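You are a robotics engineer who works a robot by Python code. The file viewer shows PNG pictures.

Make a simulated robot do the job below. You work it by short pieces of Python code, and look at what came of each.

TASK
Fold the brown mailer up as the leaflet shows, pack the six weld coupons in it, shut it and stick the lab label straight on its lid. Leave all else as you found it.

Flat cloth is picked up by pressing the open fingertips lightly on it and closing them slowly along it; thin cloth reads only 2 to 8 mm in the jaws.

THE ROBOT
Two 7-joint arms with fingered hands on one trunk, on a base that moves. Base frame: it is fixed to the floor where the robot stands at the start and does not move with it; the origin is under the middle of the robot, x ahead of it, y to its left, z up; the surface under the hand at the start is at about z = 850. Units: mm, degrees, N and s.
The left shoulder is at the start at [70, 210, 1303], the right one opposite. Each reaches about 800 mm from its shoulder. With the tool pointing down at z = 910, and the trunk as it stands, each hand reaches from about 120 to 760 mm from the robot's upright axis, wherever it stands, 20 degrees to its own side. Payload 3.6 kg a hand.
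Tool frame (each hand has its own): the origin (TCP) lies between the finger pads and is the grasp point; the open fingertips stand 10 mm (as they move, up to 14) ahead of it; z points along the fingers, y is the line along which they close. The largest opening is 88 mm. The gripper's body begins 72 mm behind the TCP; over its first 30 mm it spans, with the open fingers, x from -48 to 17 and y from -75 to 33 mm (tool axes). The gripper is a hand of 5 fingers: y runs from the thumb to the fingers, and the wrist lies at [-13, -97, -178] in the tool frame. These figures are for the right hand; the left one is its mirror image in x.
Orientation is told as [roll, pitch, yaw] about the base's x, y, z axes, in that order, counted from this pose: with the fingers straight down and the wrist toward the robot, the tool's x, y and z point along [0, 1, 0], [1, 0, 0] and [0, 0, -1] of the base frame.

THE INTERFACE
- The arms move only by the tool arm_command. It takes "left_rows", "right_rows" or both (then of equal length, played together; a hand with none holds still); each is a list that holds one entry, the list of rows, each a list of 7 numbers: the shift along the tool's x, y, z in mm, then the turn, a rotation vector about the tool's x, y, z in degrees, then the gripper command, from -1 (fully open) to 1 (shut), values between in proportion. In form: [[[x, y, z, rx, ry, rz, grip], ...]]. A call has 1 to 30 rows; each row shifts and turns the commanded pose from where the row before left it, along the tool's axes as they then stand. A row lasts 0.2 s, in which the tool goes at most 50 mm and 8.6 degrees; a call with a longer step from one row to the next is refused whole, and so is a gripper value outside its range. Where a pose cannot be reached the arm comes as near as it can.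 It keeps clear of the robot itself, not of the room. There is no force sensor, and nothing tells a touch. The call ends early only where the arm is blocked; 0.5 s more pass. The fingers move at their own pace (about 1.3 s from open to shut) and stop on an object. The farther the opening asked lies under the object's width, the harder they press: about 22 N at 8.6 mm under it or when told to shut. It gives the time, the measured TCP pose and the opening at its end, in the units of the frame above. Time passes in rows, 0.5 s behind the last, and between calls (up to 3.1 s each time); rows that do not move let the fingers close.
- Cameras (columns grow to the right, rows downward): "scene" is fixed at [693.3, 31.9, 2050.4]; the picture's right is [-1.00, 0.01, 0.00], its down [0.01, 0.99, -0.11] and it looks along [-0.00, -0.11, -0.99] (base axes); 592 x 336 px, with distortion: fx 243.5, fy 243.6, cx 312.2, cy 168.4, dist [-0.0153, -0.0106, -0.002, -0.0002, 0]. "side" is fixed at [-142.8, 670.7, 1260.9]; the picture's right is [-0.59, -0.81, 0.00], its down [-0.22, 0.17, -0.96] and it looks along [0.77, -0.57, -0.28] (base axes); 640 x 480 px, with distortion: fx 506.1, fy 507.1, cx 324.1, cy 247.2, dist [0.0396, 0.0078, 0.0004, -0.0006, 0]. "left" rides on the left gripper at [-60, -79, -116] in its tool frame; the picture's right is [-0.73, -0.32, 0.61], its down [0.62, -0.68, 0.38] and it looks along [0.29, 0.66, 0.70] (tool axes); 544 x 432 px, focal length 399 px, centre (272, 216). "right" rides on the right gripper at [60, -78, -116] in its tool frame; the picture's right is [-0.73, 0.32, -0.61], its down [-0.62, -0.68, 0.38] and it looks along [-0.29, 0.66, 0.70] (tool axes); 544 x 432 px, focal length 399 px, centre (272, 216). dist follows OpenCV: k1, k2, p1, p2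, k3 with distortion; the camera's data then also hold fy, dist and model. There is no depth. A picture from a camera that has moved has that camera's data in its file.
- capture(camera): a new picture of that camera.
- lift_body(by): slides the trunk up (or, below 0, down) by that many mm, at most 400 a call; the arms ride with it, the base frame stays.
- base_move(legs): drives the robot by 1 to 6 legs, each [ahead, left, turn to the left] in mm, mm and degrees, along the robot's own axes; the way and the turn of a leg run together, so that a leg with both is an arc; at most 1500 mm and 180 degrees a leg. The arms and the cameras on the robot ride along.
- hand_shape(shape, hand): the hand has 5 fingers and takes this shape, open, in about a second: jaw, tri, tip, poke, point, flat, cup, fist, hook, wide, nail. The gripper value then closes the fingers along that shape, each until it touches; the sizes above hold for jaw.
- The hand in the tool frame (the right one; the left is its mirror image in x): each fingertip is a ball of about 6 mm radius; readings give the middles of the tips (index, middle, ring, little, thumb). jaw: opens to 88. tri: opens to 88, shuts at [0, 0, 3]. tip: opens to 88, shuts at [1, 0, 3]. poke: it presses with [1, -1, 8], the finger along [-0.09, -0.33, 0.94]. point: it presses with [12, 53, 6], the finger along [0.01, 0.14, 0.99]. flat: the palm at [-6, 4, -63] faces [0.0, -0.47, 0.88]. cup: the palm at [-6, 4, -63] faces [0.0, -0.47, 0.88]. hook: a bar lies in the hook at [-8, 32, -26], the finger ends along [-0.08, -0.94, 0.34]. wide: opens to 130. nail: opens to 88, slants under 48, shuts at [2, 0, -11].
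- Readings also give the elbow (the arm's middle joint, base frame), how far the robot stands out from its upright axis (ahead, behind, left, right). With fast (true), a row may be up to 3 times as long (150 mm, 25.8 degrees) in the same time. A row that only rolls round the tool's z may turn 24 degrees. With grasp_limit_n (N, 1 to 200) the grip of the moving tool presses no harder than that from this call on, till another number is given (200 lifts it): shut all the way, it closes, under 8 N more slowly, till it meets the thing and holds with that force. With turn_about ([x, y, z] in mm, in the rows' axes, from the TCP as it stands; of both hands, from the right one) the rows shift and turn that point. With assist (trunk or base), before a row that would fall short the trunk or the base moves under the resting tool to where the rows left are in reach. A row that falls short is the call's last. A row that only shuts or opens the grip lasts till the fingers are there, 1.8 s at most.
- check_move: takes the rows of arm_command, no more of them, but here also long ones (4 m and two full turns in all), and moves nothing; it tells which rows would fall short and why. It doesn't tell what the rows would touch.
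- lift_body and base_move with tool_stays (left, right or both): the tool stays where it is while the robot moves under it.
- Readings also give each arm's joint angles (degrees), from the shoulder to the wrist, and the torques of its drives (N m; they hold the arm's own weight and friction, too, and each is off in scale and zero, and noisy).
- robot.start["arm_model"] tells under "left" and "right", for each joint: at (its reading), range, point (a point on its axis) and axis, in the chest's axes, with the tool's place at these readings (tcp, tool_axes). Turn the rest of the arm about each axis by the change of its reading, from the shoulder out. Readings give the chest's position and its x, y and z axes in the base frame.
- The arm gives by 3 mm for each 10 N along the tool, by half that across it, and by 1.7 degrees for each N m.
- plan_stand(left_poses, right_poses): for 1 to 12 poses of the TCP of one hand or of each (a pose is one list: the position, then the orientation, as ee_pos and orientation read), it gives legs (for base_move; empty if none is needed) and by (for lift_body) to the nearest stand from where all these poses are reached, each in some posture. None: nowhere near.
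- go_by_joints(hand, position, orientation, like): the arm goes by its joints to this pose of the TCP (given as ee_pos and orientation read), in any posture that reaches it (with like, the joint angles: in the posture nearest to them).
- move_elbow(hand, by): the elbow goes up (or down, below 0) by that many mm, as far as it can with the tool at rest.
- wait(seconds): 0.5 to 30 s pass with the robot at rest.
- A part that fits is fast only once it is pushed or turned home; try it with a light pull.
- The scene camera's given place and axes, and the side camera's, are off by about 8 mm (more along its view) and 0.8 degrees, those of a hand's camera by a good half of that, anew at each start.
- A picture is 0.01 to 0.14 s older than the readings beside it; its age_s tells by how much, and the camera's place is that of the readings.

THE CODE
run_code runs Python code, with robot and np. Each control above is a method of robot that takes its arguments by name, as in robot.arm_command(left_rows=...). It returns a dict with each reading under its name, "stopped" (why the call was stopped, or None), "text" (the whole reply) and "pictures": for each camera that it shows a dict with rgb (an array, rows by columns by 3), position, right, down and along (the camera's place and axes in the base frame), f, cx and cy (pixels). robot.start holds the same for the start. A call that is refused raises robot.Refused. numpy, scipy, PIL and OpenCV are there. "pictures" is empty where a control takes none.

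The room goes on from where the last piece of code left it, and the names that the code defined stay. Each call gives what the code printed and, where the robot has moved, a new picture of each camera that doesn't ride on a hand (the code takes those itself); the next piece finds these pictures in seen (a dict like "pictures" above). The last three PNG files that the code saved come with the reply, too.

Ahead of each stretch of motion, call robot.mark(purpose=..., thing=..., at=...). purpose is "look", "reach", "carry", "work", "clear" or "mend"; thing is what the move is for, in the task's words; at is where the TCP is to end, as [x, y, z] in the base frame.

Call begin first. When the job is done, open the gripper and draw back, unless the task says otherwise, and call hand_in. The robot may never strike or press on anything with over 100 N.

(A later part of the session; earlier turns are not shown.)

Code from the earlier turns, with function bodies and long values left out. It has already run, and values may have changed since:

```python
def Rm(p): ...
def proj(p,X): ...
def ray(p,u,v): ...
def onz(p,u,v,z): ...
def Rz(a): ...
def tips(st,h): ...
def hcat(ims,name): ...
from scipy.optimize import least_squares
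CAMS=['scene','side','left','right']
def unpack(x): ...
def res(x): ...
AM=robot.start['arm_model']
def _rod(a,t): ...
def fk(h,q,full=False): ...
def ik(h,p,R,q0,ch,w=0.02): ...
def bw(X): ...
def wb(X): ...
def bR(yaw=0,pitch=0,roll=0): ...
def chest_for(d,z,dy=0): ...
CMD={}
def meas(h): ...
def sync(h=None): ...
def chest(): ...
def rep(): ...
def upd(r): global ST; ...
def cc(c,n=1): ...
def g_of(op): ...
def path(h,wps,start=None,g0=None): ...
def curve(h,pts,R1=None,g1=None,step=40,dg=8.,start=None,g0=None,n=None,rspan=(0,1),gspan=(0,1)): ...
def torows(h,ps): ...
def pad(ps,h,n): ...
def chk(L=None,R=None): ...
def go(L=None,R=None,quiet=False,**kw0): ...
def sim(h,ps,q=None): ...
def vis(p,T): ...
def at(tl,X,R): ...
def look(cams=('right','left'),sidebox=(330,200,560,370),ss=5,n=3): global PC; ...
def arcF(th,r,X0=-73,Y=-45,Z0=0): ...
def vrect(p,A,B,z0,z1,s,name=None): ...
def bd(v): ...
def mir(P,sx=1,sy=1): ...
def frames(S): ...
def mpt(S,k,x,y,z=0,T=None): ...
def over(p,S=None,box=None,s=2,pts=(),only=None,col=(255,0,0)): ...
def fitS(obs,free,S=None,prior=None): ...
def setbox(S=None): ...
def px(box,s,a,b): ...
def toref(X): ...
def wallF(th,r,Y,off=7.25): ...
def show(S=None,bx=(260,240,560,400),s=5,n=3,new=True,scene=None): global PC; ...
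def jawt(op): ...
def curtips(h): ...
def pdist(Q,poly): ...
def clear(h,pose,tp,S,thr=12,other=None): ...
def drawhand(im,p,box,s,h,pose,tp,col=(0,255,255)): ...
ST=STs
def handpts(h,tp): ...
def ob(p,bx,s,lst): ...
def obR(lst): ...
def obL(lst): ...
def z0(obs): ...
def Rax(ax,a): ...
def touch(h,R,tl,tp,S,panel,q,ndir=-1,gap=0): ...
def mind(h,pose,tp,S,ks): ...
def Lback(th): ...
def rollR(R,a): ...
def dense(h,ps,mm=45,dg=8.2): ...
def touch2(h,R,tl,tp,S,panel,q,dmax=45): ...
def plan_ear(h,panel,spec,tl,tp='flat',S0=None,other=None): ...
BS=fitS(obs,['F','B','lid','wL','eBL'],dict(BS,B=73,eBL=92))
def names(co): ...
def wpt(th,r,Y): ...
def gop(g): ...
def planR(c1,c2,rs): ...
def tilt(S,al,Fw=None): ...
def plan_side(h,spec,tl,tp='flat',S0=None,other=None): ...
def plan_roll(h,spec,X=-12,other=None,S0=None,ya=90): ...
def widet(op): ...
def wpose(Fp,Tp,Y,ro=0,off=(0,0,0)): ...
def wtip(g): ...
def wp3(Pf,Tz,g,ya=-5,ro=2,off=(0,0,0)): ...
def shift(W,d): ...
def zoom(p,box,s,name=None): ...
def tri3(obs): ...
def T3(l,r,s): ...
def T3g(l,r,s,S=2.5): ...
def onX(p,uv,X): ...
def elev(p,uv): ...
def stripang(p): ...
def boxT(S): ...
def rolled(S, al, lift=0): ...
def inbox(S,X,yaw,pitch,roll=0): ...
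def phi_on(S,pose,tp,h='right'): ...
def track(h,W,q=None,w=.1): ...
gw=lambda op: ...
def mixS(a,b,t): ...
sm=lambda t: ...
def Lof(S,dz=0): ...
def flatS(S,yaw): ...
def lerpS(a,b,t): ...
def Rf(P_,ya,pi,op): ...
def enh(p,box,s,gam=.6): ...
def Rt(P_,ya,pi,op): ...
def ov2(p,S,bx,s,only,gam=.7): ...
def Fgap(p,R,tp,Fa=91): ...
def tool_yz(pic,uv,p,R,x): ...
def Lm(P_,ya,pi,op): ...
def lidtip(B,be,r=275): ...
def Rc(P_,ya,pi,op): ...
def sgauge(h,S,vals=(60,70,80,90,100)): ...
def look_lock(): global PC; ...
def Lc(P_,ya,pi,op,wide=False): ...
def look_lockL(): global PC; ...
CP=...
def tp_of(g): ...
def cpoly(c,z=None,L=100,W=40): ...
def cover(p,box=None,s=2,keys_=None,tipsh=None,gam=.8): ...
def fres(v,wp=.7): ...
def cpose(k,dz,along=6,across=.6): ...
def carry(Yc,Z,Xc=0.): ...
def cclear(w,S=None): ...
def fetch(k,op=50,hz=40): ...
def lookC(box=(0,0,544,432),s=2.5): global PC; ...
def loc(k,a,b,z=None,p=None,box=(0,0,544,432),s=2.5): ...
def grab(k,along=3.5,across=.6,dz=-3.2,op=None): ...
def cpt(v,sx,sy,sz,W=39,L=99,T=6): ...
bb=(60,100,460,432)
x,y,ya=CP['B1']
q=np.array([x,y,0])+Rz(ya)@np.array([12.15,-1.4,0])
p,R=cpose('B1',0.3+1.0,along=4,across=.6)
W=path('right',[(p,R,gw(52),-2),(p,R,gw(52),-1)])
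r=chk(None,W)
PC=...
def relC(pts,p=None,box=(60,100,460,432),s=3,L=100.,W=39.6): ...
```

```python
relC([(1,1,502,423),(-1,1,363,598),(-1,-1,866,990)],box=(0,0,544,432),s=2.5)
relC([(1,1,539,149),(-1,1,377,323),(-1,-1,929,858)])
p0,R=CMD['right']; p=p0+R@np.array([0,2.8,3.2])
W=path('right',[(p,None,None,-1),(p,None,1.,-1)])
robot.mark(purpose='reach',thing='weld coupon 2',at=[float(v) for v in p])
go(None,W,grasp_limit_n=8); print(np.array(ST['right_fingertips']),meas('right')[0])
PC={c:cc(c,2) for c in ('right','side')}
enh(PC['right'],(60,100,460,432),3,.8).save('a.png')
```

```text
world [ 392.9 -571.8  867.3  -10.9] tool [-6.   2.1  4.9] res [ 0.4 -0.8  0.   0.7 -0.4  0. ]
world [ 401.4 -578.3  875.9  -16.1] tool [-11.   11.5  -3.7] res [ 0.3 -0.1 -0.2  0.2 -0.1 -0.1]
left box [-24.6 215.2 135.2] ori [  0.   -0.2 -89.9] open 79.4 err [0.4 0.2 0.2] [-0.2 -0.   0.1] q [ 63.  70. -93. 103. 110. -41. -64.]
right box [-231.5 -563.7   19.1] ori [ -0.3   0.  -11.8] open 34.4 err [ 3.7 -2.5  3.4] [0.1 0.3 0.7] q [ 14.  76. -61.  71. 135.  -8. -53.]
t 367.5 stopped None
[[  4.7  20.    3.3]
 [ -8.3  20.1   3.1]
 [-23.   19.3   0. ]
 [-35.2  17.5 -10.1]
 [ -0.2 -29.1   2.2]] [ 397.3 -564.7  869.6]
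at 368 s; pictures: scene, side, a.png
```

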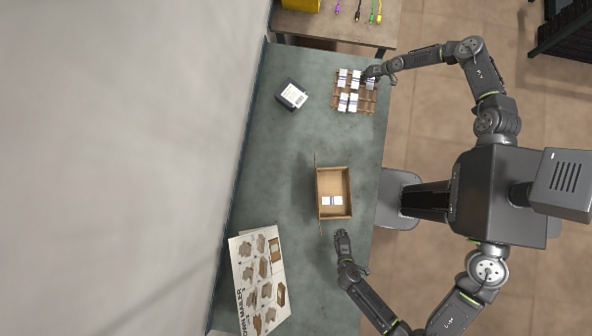

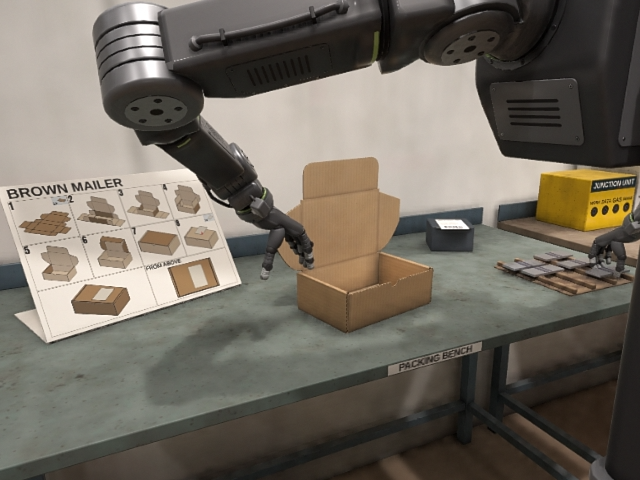

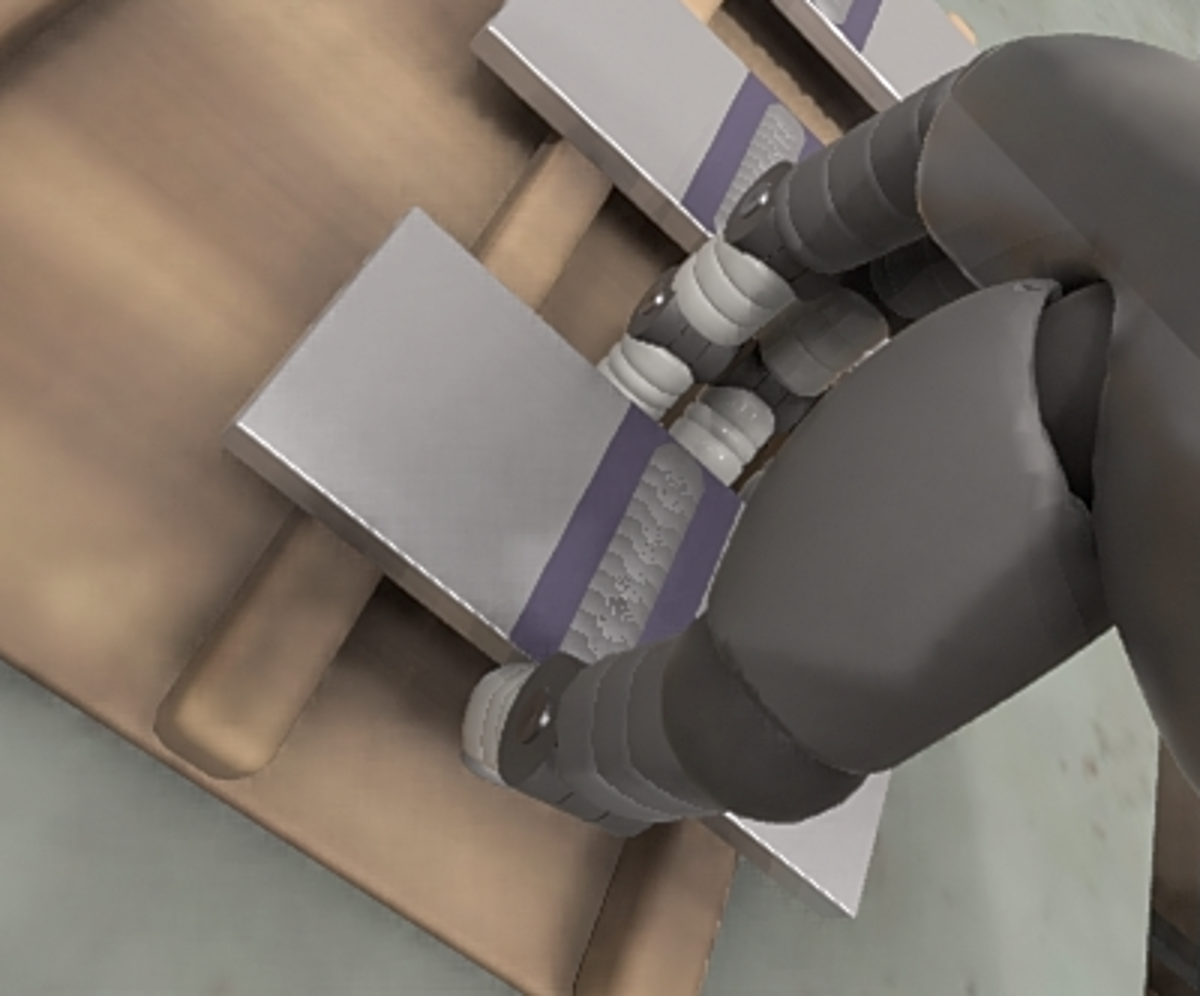

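```python
relC([(1,1,416,207),(-1,1,236,423),(-1,-1,855,914)])
p0,R=CMD['right']
W=path('right',[(p0+[0,0,12],None,None,-2)])
robot.mark(purpose='carry',thing='weld coupon 2',at=[float(v) for v in bw((-2,-34,12))])
go(None,W); print(np.array(ST['right_fingertips']),meas('right')[0])
PC={c:cc(c,2) for c in ('right','side')}
enh(PC['right'],(60,100,460,432),3,.8).save('a.png')
```

```text
world [ 392.  -570.7  869.6  -11.7] tool [-6.8 -4.2  0. ] res [-0.3 -0.3  0.3  0.1 -0.1  0.1]
left box [-25.9 213.8 134.6] ori [  0.   -0.1 -89.9] open 79.4 err [-0.9 -1.2 -0.4] [-0.1 -0.   0.1] q [ 63.  70. -93. 103. 110. -41. -64.]
right box [-233.9 -566.4   29.5] ori [ -0.1   0.1 -12.1] open 32.6 err [ 1.2 -5.2  1.8] [0.3 0.3 0.4] q [ 15.  78. -62.  73. 134.  -8. -51.]
t 368.6 stopped None
[[  4.7  20.    3.3]
 [ -9.7  20.    4.2]
 [-22.6  19.7  -0.4]
 [-36.5  15.6 -10.5]
 [ -0.2 -29.1   2.2]] [ 395.  -567.5  880. ]
at 369 s; pictures: scene, side, a.png
```

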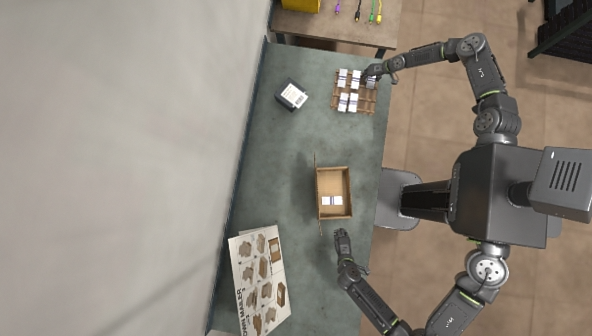

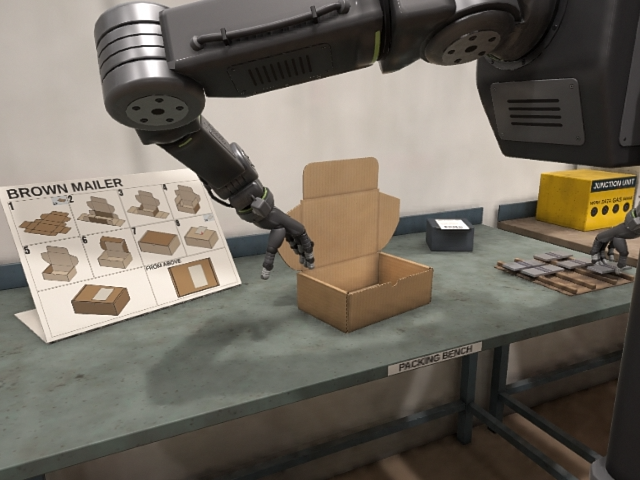

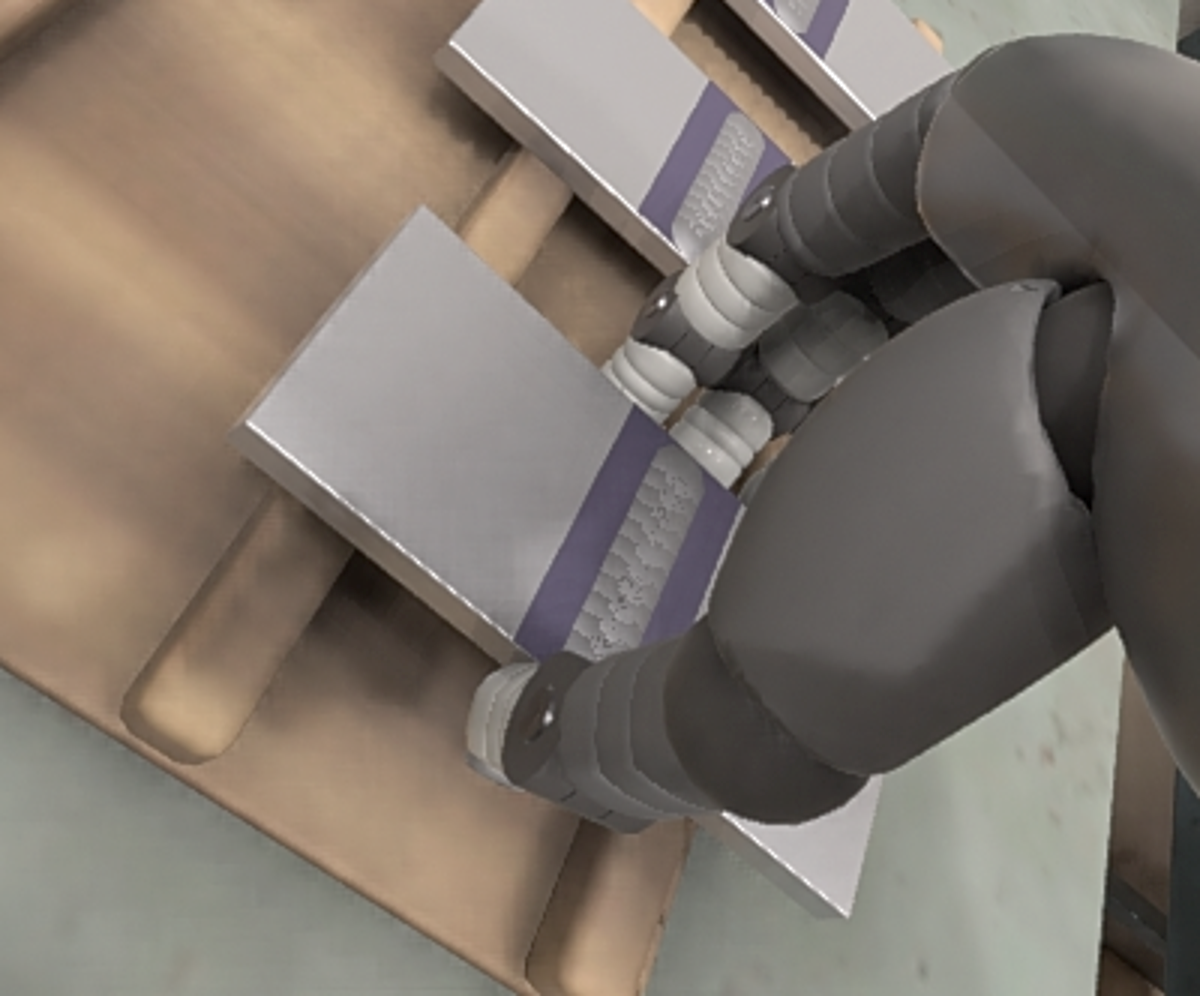

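```python
offB=np.array([-0.5,-2.5,2.4])
def carry(Yc,Z,Xc=-2.,lift=True,dy=4.):
    p0,R0_=CMD['right']; Rb=bR(90,0)
    tgt=np.array([Xc,Yc+dy,Z])-offB
    W=path('right',[(p0+[0,0,12],None,None,-1)]) if lift else []
    kw=dict(start=W[-1][:2],g0=W[-1][2]) if W else {}
    W+=curve('right',[p0+[0,0,130],bw((Xc-30,-230,150)),bw(tgt*[1,1,0]+[0,0,200]),bw(tgt+[0,0,42])],Rb,None,44,rspan=(.06,.88),**kw)
    W+=path('right',[(bw(tgt+[0,0,16]),None,None,-1),(bw(tgt+[0,0,4]),None,None,-1),(bw(tgt),None,None,-1)],start=W[-1][:2],g0=W[-1][2])
    return W
def vet(W,op=36,i0=0):
    m=[(cclear(w)[1],cclear(w)[0],i) for i,w in enumerate(W)]; print('coupon',min(m))
    for w in W[i0:]:
        c=clear('right',w[:2],jawt(op),BS,14)
        if c: print(wb(w[0]),c)
    return 'every row' in chk(None,W)['text']
W=carry(-33,12.2,lift=False)
if vet(W):
    go(None,W); print(np.array(ST['right_fingertips']))
    PC={c:cc(c,2) for c in CAMS}
    hcat([enh(PC['right'],(0,0,544,432),2,.8),enh(PC['left'],(150,0,420,270),3,.8)],'a.png')
```

```text
coupon (19, 'B', 16)
[ -1.5 -26.5  13.8] base:middle2 2,index2 3,thumb2 3 | table:middle2 5,index2 5,thumb2 6
[ -1.5 -26.5   9.8] base:middle2 -2,index2 -1,thumb2 -1 | table:middle2 1,index2 1,thumb2 2
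19 rows: every row is in reach
right fingertips at the last pose, as now bent (base frame): [[598.0, -1.0, 859.0], [613.0, 0.0, 858.0], [626.0, 0.0, 862.0], [639.0, -4.0, 872.0], [605.0, -50.0, 860.0]]
left box [-26.1 215.8 135.3] ori [  0.   -0.2 -89.9] open 79.4 err [-1.1  0.8  0.3] [-0.2 -0.   0.1] q [ 63.  70. -93. 103. 110. -41. -63.]
right box [ -1.7 -27.5  12.3] ori [ 0.4 -0.3 90.3] open 32.6 err [-0.2 -1.   2.5] [0.3 0.4 0.3] q [ 51.   6. -77.  42.  98. -57. -85.]
t 372.8 stopped None
[[  4.7  20.    3.3]
 [ -9.8  19.5   2.5]
 [-22.6  19.7  -0.4]
 [-36.5  15.6 -10.5]
 [  1.6 -27.9   1.5]]
at 373 s; pictures: scene, side, a.png
```

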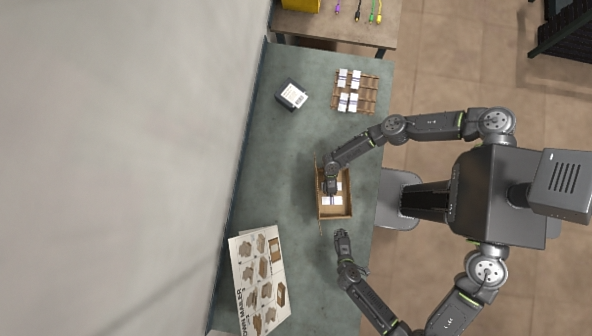

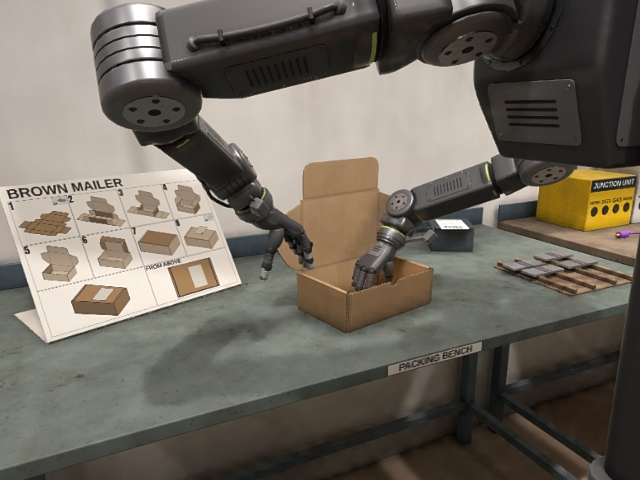

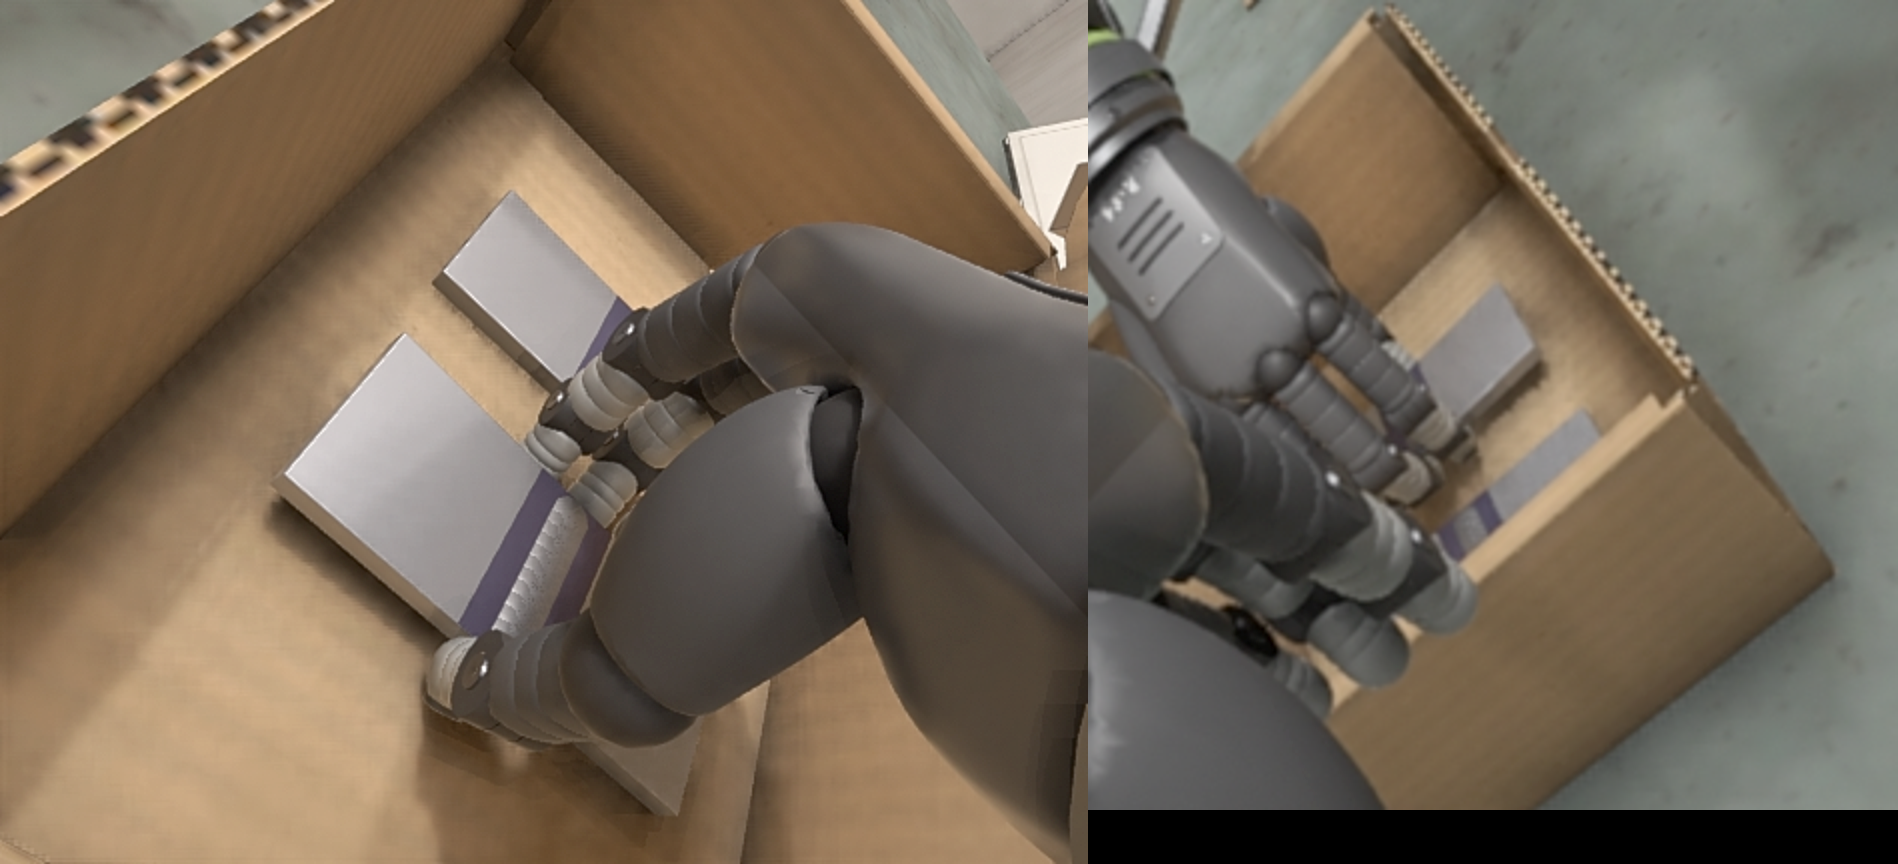

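```python
def letgo_fetch(k,n,op=52,hz=22,along=5,across=.6,op0=47):
    p0=wb(CMD['right'][0]); p1,R1=cpose(k,hz,along,across)
    W0=path('right',[(None,None,gw(op0),-1),(bw(p0+[0,0,10]),None,None,-1),(bw(p0*[1,1,0]+[0,0,55]),None,None,-1)])
    W=curve('right',[bw(p0*[1,1,0]+[0,0,190]),bw((-35,-230,150)),p1+[0,0,125],p1+[0,0,12]],R1,gw(op),46,start=W0[-1][:2],g0=W0[-1][2],rspan=(.12,.97),gspan=(.2,.6))
    W+=[(p1,R1,gw(op))]
    if 'every row' in chk(None,W0+W)['text']:
        robot.mark(purpose='clear',thing='weld coupon %d'%(n-1),at=[float(v) for v in W0[-1][0]]); go(None,W0,quiet=True)
        robot.mark(purpose='reach',thing='weld coupon %d'%n,at=[float(v) for v in cpose(k,0,along,across)[0]]); go(None,W)
        print(np.array(ST['right_fingertips'])); lookC()
ZT=869.3; offC=np.array([1.3,-3.3,2.6]); CP['A2'][0]+=1
for k in ('A1','B1'): CP.pop(k,None)
letgo_fetch('A2',3,op=54,across=-6)
```

```text
20 rows: every row is in reach
right fingertips at the last pose, as now bent (base frame): [[501.0, -444.0, 887.0], [499.0, -458.0, 888.0], [497.0, -471.0, 891.0], [489.0, -483.0, 901.0], [453.0, -439.0, 888.0]]
left box [-26.8 214.7 133.1] ori [  0.   -0.1 -89.9] open 79.4 err [-1.8 -0.3 -1.9] [-0.1 -0.   0.1] q [ 62.  70. -93. 103. 110. -41. -64.]
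right box [-143.8 -446.3   37.5] ori [ -0.4   0.2 -12.3] open 52.4 err [ 0.1 -1.8 -0.7] [0.  0.5 0.4] q [ 28.  71. -68.  90.  31. -23.  53.]
t 378.8 stopped None
[[  5.3  33.5   3.2]
 [ -8.4  31.4   3.4]
 [-23.2  33.5  -0.2]
 [-36.5  35.3  -9.5]
 [ -0.1 -33.2   1.6]]
at 379 s; pictures: scene, side, a.png, b.png
```

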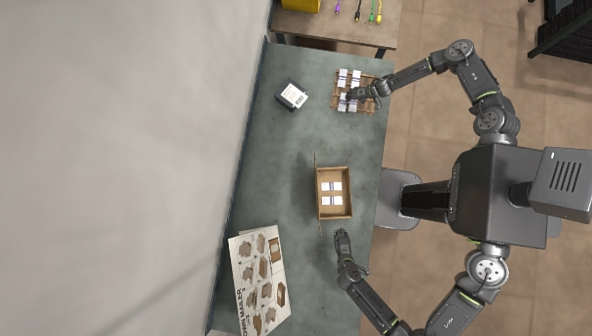

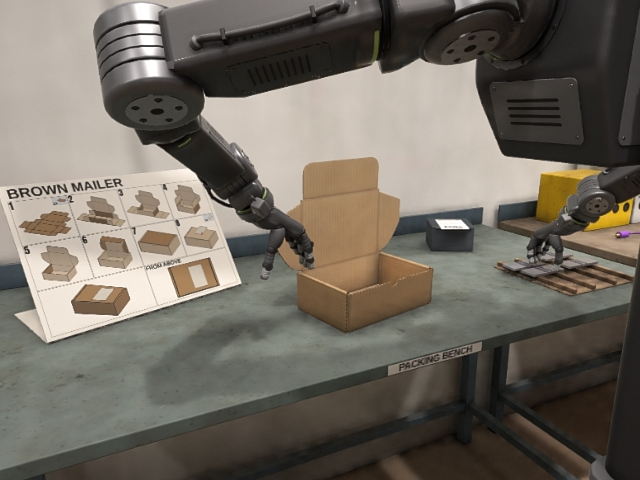

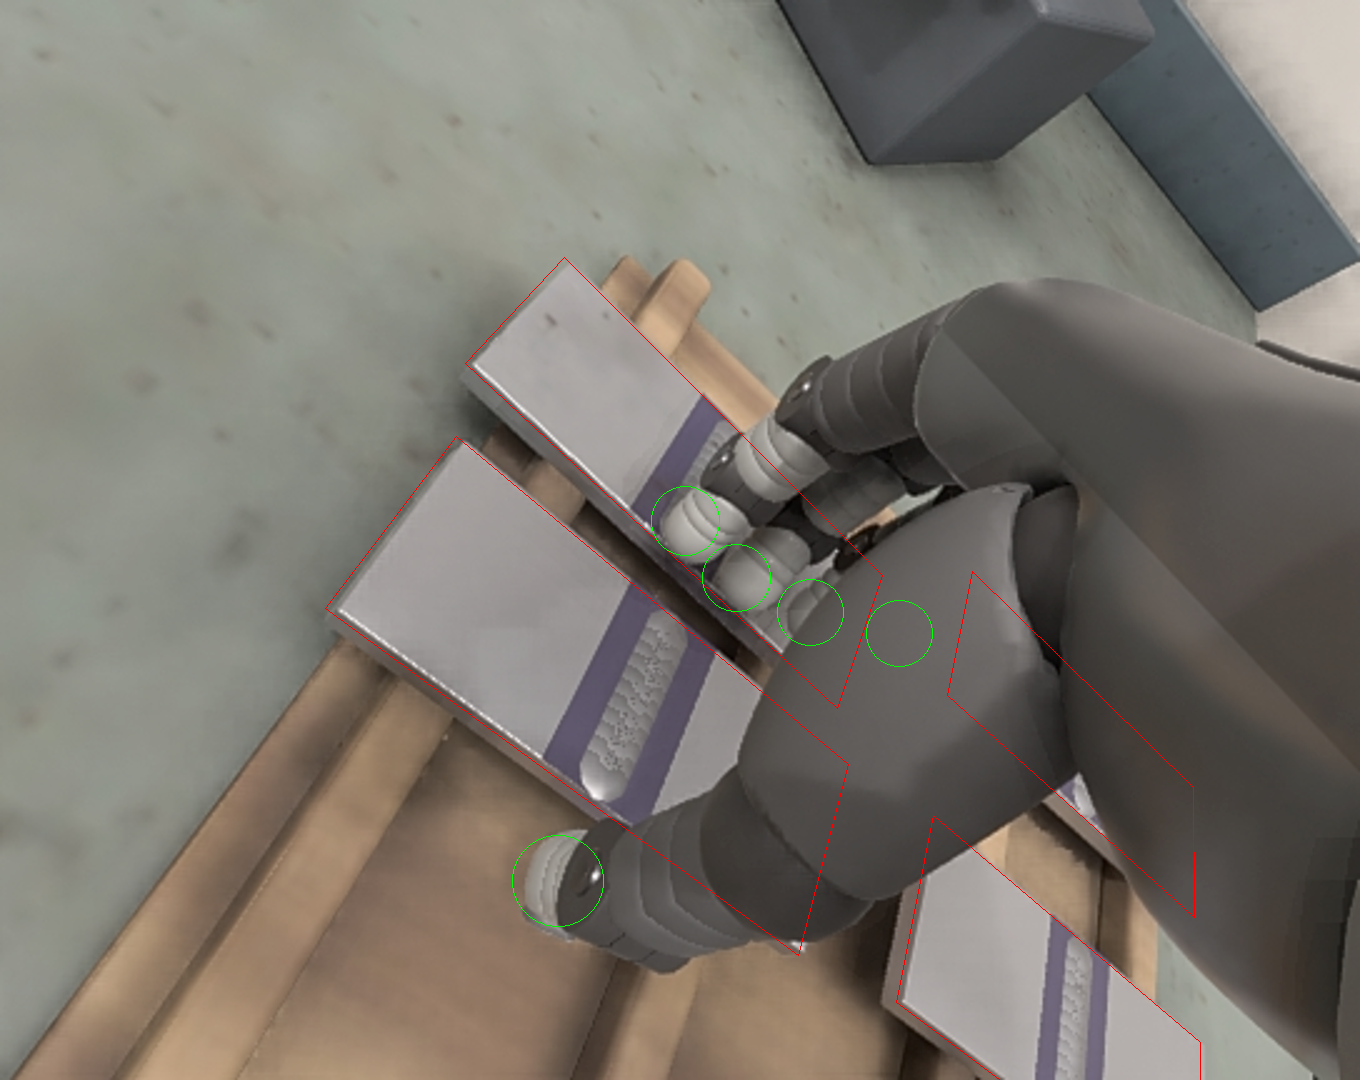

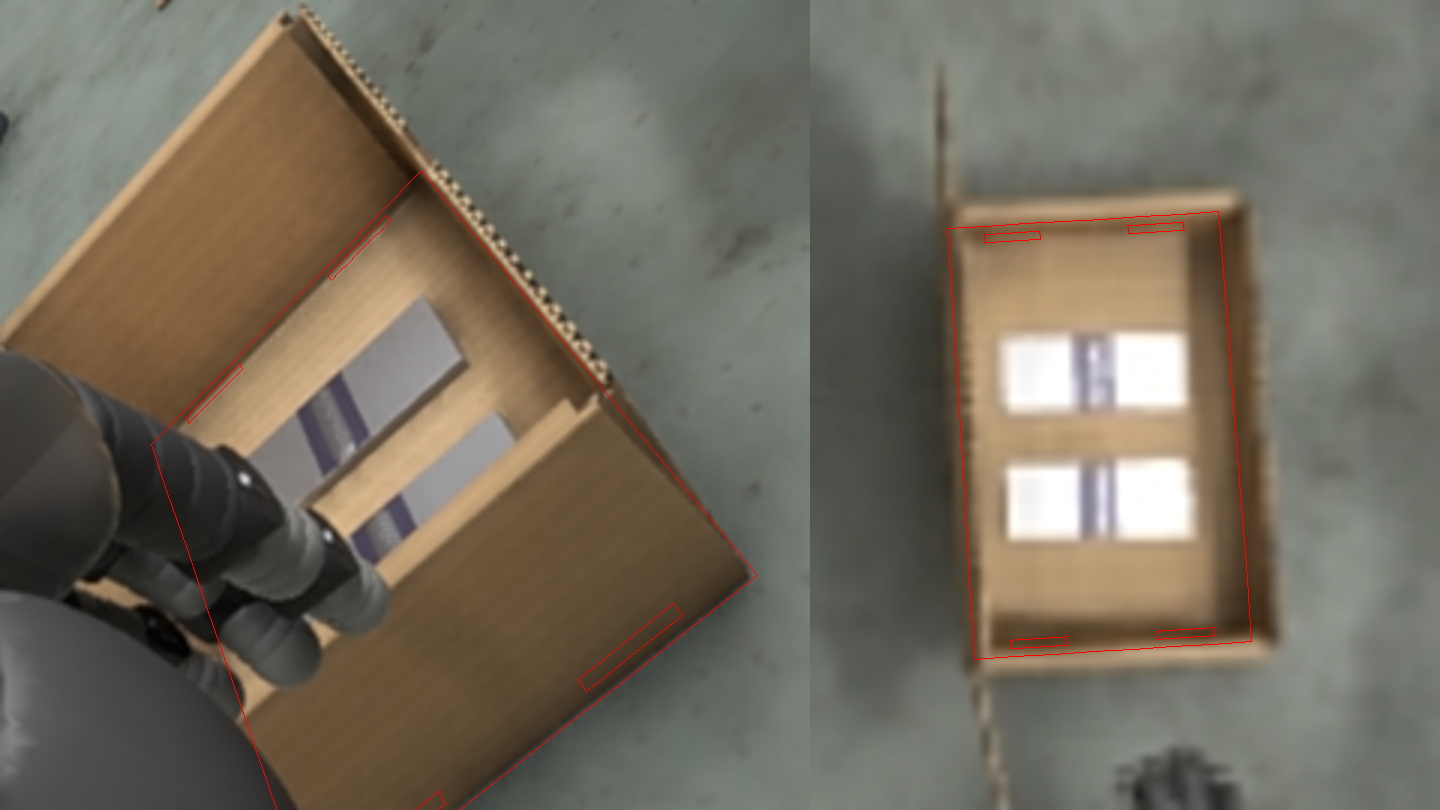

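```python
B0=(0,0,544,432)
v=relC([(1,1,463,441),(-1,1,338,611),(-1,-1,802,951)],box=B0,s=2.5)
t,R=meas('right')
def tl(a,b,z): return (R.T@(onz(PC['right'],*px(B0,2.5,a,b),z)-t)).round(1)
print('A2 far edge',[tl(*q,v[2]) for q in [(463,441),(632,581),(716,649),(762,688)]])
print('A3 near edge',[tl(*q,v[2]) for q in [(472,365),(632,509),(783,651)]])
print('battens',[tl(*q,v[2]-6) for q in [(573,520),(445,735),(618,958),(640,965)]])
enh(PC['right'],(230,170,330,290),9,.7).save('a.png')
```

```text
world [ 487.3 -453.1  868.1   -9.7] tool [-7.8  8.9 19.9] res [ 0.2  0.4 -0.3 -0.2  0.2 -0.1]
A2 far edge [array([42.5, 28.6, 19.5]), array([ 2.9, 28.9, 19.8]), array([-18.8,  29.3,  19.9]), array([-31.5,  29.2,  20. ])]
A3 near edge [array([49.3, 43.4, 19.4]), array([ 9.5, 42.4, 19.7]), array([-33.3,  40.1,  20. ])]
battens [array([16.9, 35.9, 25.6]), array([ 16.9, -14.2,  25.8]), array([-26.7, -27.8,  26.2]), array([-31.1, -26.8,  26.2])]
at 379 s; pictures: a.png
```

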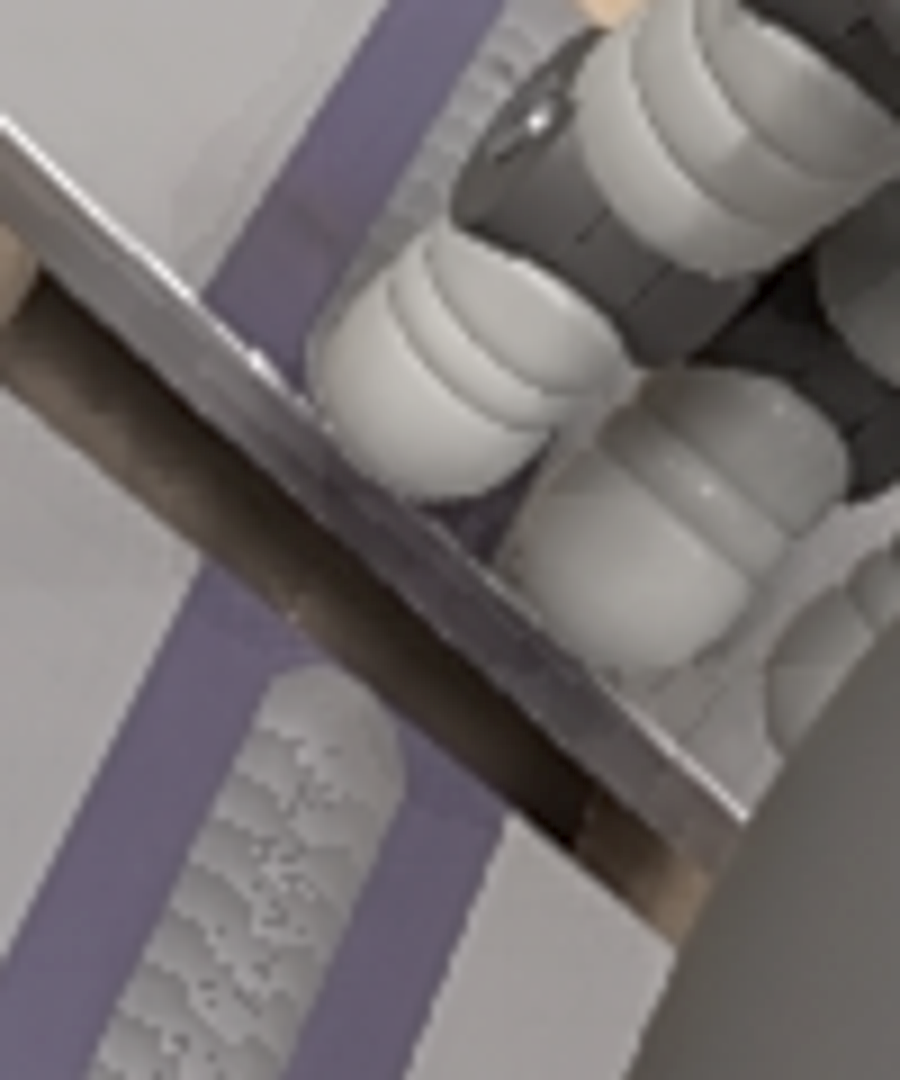

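```python
p0,R=CMD['right']
T_=lambda x,y,z: p0+R@np.array([x,y,z])
W=path('right',[(T_(-2,5,7),None,gw(47),-1),(T_(-2,5,13),None,None,-1),(T_(-2,4,16),None,None,-1),(T_(-2,2.5,19.7),None,None,-1)])
go(None,W); print(np.array(ST['right_fingertips']),meas('right')[0])
PC={c:cc(c,2) for c in ('right',)}
enh(PC['right'],(60,100,460,432),3,.8).save('a.png')
```

```text
left box [-27.4 216.9 133.6] ori [  0.2  -0.3 -89.9] open 79.4 err [-2.4  1.9 -1.4] [-0.3 -0.2  0.1] q [ 62.  70. -93. 102. 110. -41. -64.]
right box [-138.5 -450.1   30.1] ori [ -0.4  -1.4 -12.2] open 47.2 err [ 3.3 -3.  11.6] [-0.3 -1.1  0.5] q [ 27.  68. -67.  86.  30. -20.  53.]
t 380.1 stopped None
[[  5.1  30.5   2.6]
 [ -8.9  29.1   3.1]
 [-23.1  30.8   0.4]
 [-36.3  32.2 -10.2]
 [  0.2 -30.5   1.6]] [ 485.5 -447.4  880.6]
at 380 s; pictures: scene, side, a.png
```

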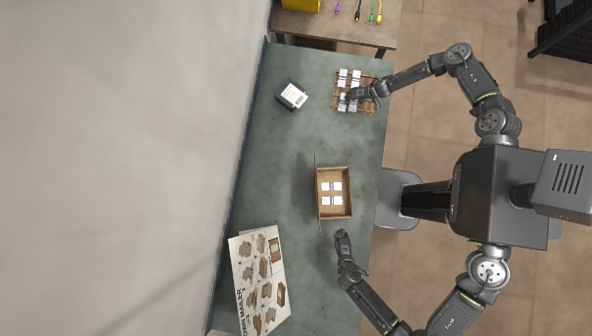

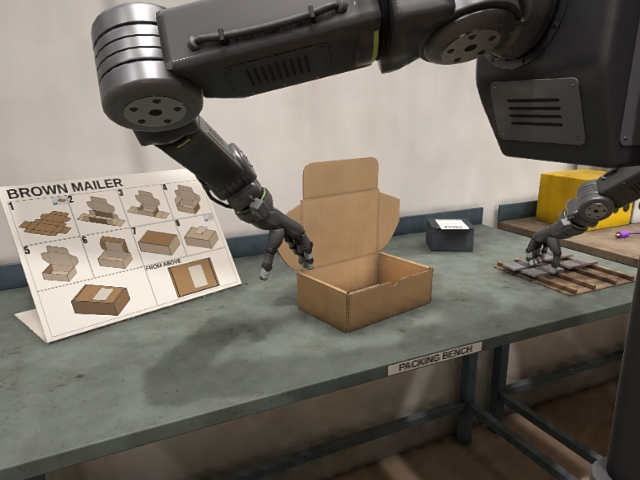

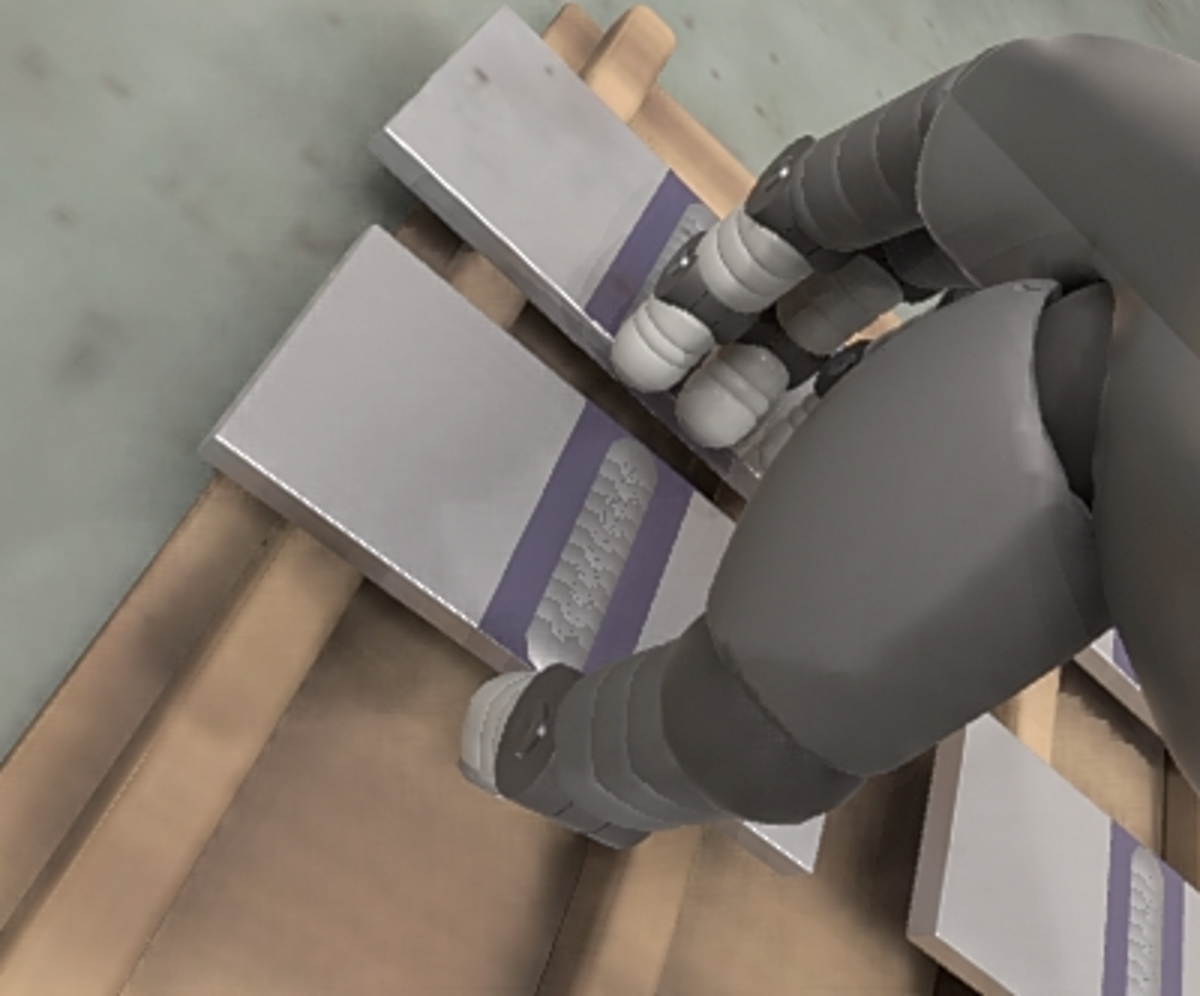

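```python
bb=(60,100,460,432)
v=relC([(1,1,376,225),(-1,1,215,437),(-1,-1,812,871)])
t,R=meas('right')
def tl(a,b,z): return (R.T@(onz(PC['right'],*px(bb,3,a,b),z)-t)).round(1)
print('A2 far edge',[tl(*q,v[2]) for q in [(376,225),(588,402),(693,490),(733,521)]])
print('A3 near edge',[tl(*q,v[2]) for q in [(385,129),(588,311),(612,335)]])
p=PC['right']
for uv in [(650,355),(715,410)]:
    r_=R.T@ray(p,*px(bb,3,*uv)); c=R.T@(p['position']-t); print('ball',(c+r_*(3.0-c[2])/r_[2]).round(1))
print(ST['right_joint torques'] if 'right_joint torques' in ST else [k for k in ST])
```

```text
world [ 486.6 -452.3  868.1   -9.6] tool [-4.6  1.6 12.5] res [-0.3 -0.1  0.3  0.  -0.1  0.1]
A2 far edge [array([45.4, 21.3, 12.7]), array([ 6.2, 21.4, 13. ]), array([-15.5,  21.4,  13.1]), array([-24. ,  21.8,  13.2])]
A3 near edge [array([52.4, 36.1, 13. ]), array([12.6, 35.3, 13.3]), array([ 7.4, 34.8, 13.3])]
ball [ 4.7 27.3  3. ]
ball [-8.4 27.4  3. ]
[-1.54, 5.91, -1.98, -0.3, 0.32, -1.38, -0.21]
at 380 s; pictures: none, as the robot has not moved
```

```python
p0,R=CMD['right']
W=path('right',[(p0+[0,0,14],None,None,-2)])
robot.mark(purpose='mend',thing='weld coupon 3',at=[float(v) for v in p0+[0,0,4]])
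go(None,W); print(np.array(ST['right_fingertips']),meas('right')[0])
PC={c:cc(c,3) for c in ('right',)}
enh(PC['right'],(60,100,460,432),3,.8).save('a.png')
cover(PC['right'],(230,170,330,290),9,tipsh='right',gam=.7).save('b.png')
```

```text
left box [-25.5 215.1 135. ] ori [  0.2  -0.1 -89.9] open 79.4 err [-0.5  0.1  0. ] [-0.1 -0.2  0.1] q [ 63.  70. -93. 103. 110. -41. -64.]
right box [-141.7 -450.9   33.4] ori [ -0.5   0.  -12.2] open 46.7 err [ 0.1 -3.7  0.9] [-0.1  0.3  0.5] q [ 28.  70. -68.  89.  32. -22.  52.]
t 381.1 stopped None
[[  4.9  28.7   4.1]
 [ -8.9  29.1   3.1]
 [-23.1  30.8   0.4]
 [-36.3  32.2 -10.2]
 [  0.2 -30.5   1.6]] [ 482.3 -448.3  883.9]
at 381 s; pictures: scene, side, a.png, b.png
```

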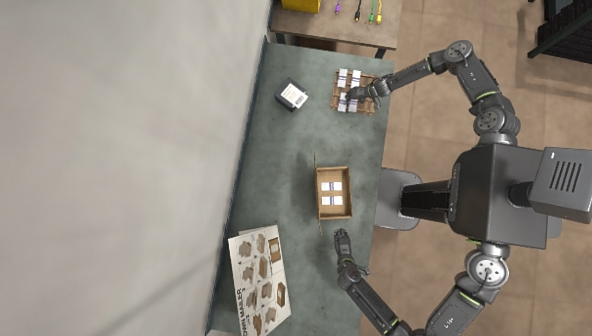

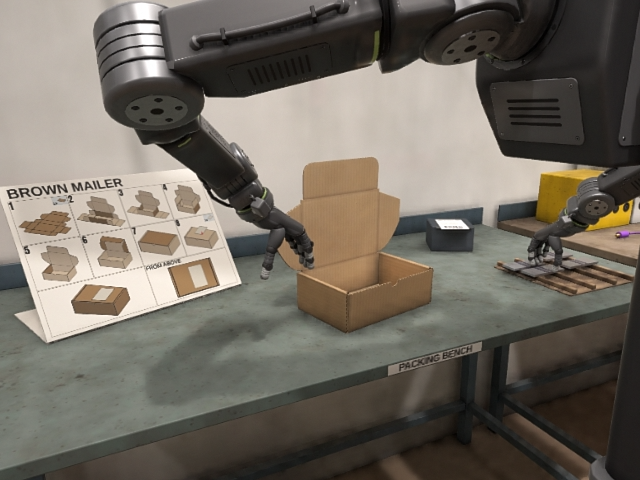

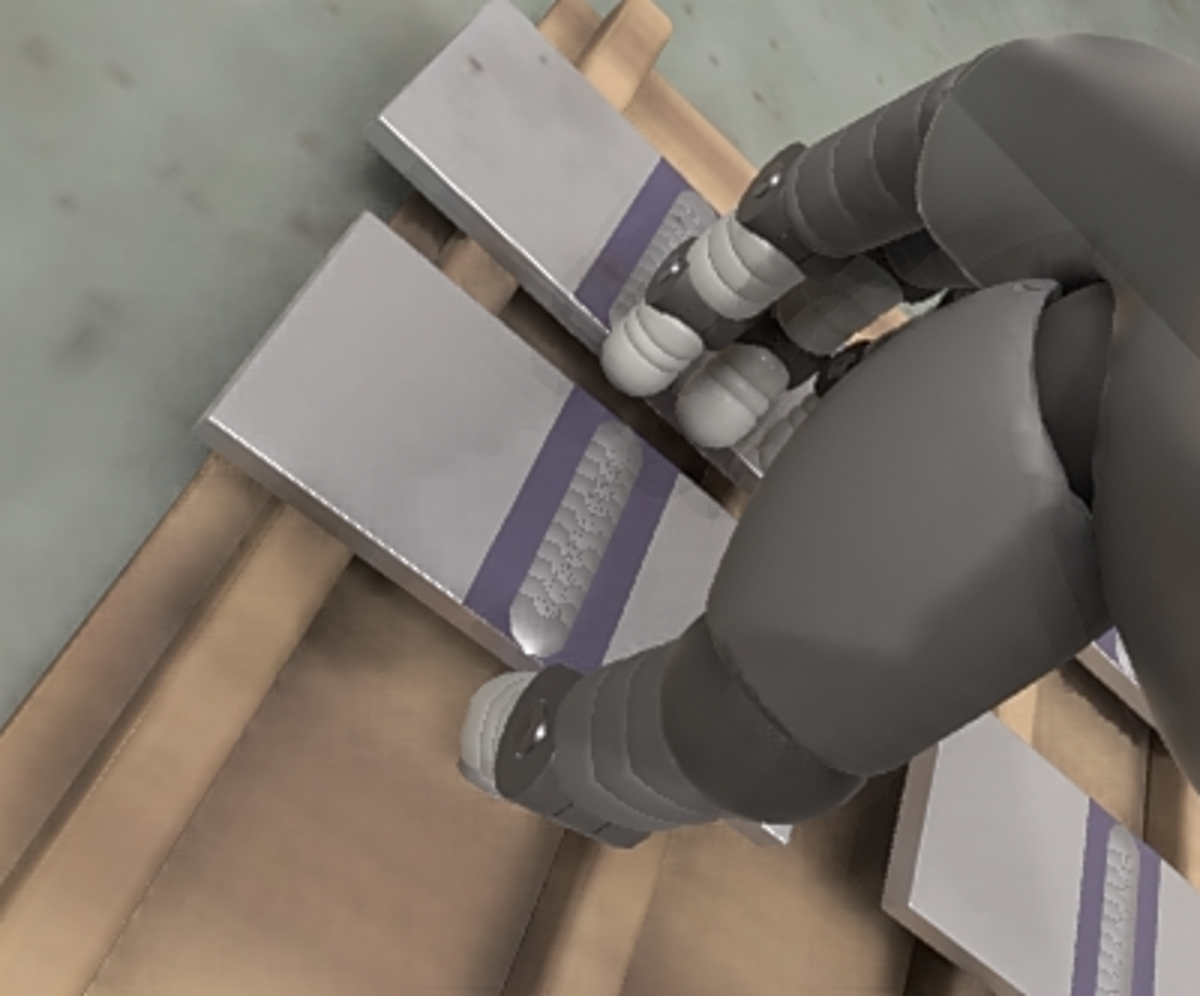

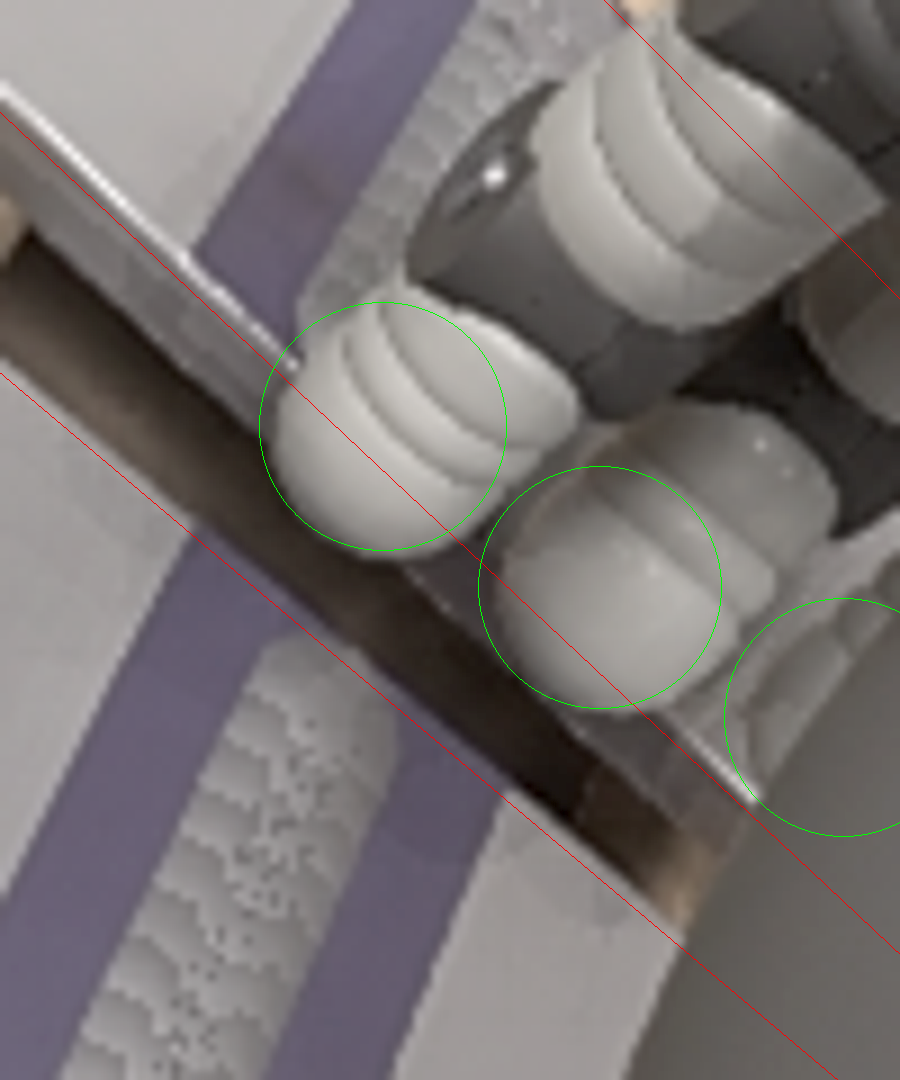

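```python
v=relC([(1,1,367,211),(-1,1,208,417),(-1,-1,785,842)],L=97.3,W=38.5)
t,R=meas('right')
print('A2 far edge',[tl(*q,v[2]) for q in [(367,211),(576,386),(680,472),(738,521)]])
print('A3 near edge',[tl(*q,v[2]) for q in [(379,118),(575,295),(607,327),(760,475)]])
```

```text
world [ 485.1 -450.8  872.3   -9.6] tool [-1.9  3.2 11.6] res [ 0.   0.1 -0.  -0.1  0.1 -0. ]
A2 far edge [array([46.8, 22.3, 11.2]), array([ 8.3, 22.5, 11.5]), array([-13. ,  22.7,  11.7]), array([-25.6,  22.7,  11.8])]
A3 near edge [array([53.5, 36.8, 11.1]), array([15.1, 35.9, 11.5]), array([ 8.2, 35.3, 11.5]), array([-26.6,  32.9,  11.8])]
at 381 s; pictures: none, as the robot has not moved
```

```python
p0,R=CMD['right']
T_=lambda x,y,z: p0+R@np.array([x,y,z])
W=path('right',[(T_(2,-2,4),None,None,-1),(T_(2,-2.5,8.5),None,None,-2),(T_(2,-4.5,11.8),None,None,-1)])
robot.mark(purpose='reach',thing='weld coupon 3',at=[float(v) for v in W[-1][0]])
go(None,W); print(np.array(ST['right_fingertips']),meas('right')[0])
PC={c:cc(c,2) for c in ('right',)}
enh(PC['right'],(60,100,460,432),3,.8).save('a.png')
```

```text
left box [-25.5 215.  134.8] ori [  0.2  -0.2 -89.9] open 79.4 err [-0.5 -0.  -0.2] [-0.2 -0.2  0.1] q [ 62.  70. -93. 103. 110. -41. -64.]
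right box [-144.8 -447.    24.4] ori [ -0.5  -0.1 -12.2] open 47.0 err [ 1.  -2.7  3.7] [-0.2  0.2  0.5] q [ 26.  69. -67.  88.  29. -22.  53.]
t 382.3 stopped None
[[  5.3  29.7   3.2]
 [ -8.9  29.1   3.1]
 [-23.1  30.8   0.4]
 [-36.3  32.2 -10.2]
 [  0.2 -30.5   1.6]] [ 479.1 -444.5  874.9]
at 382 s; pictures: scene, side, a.png
```

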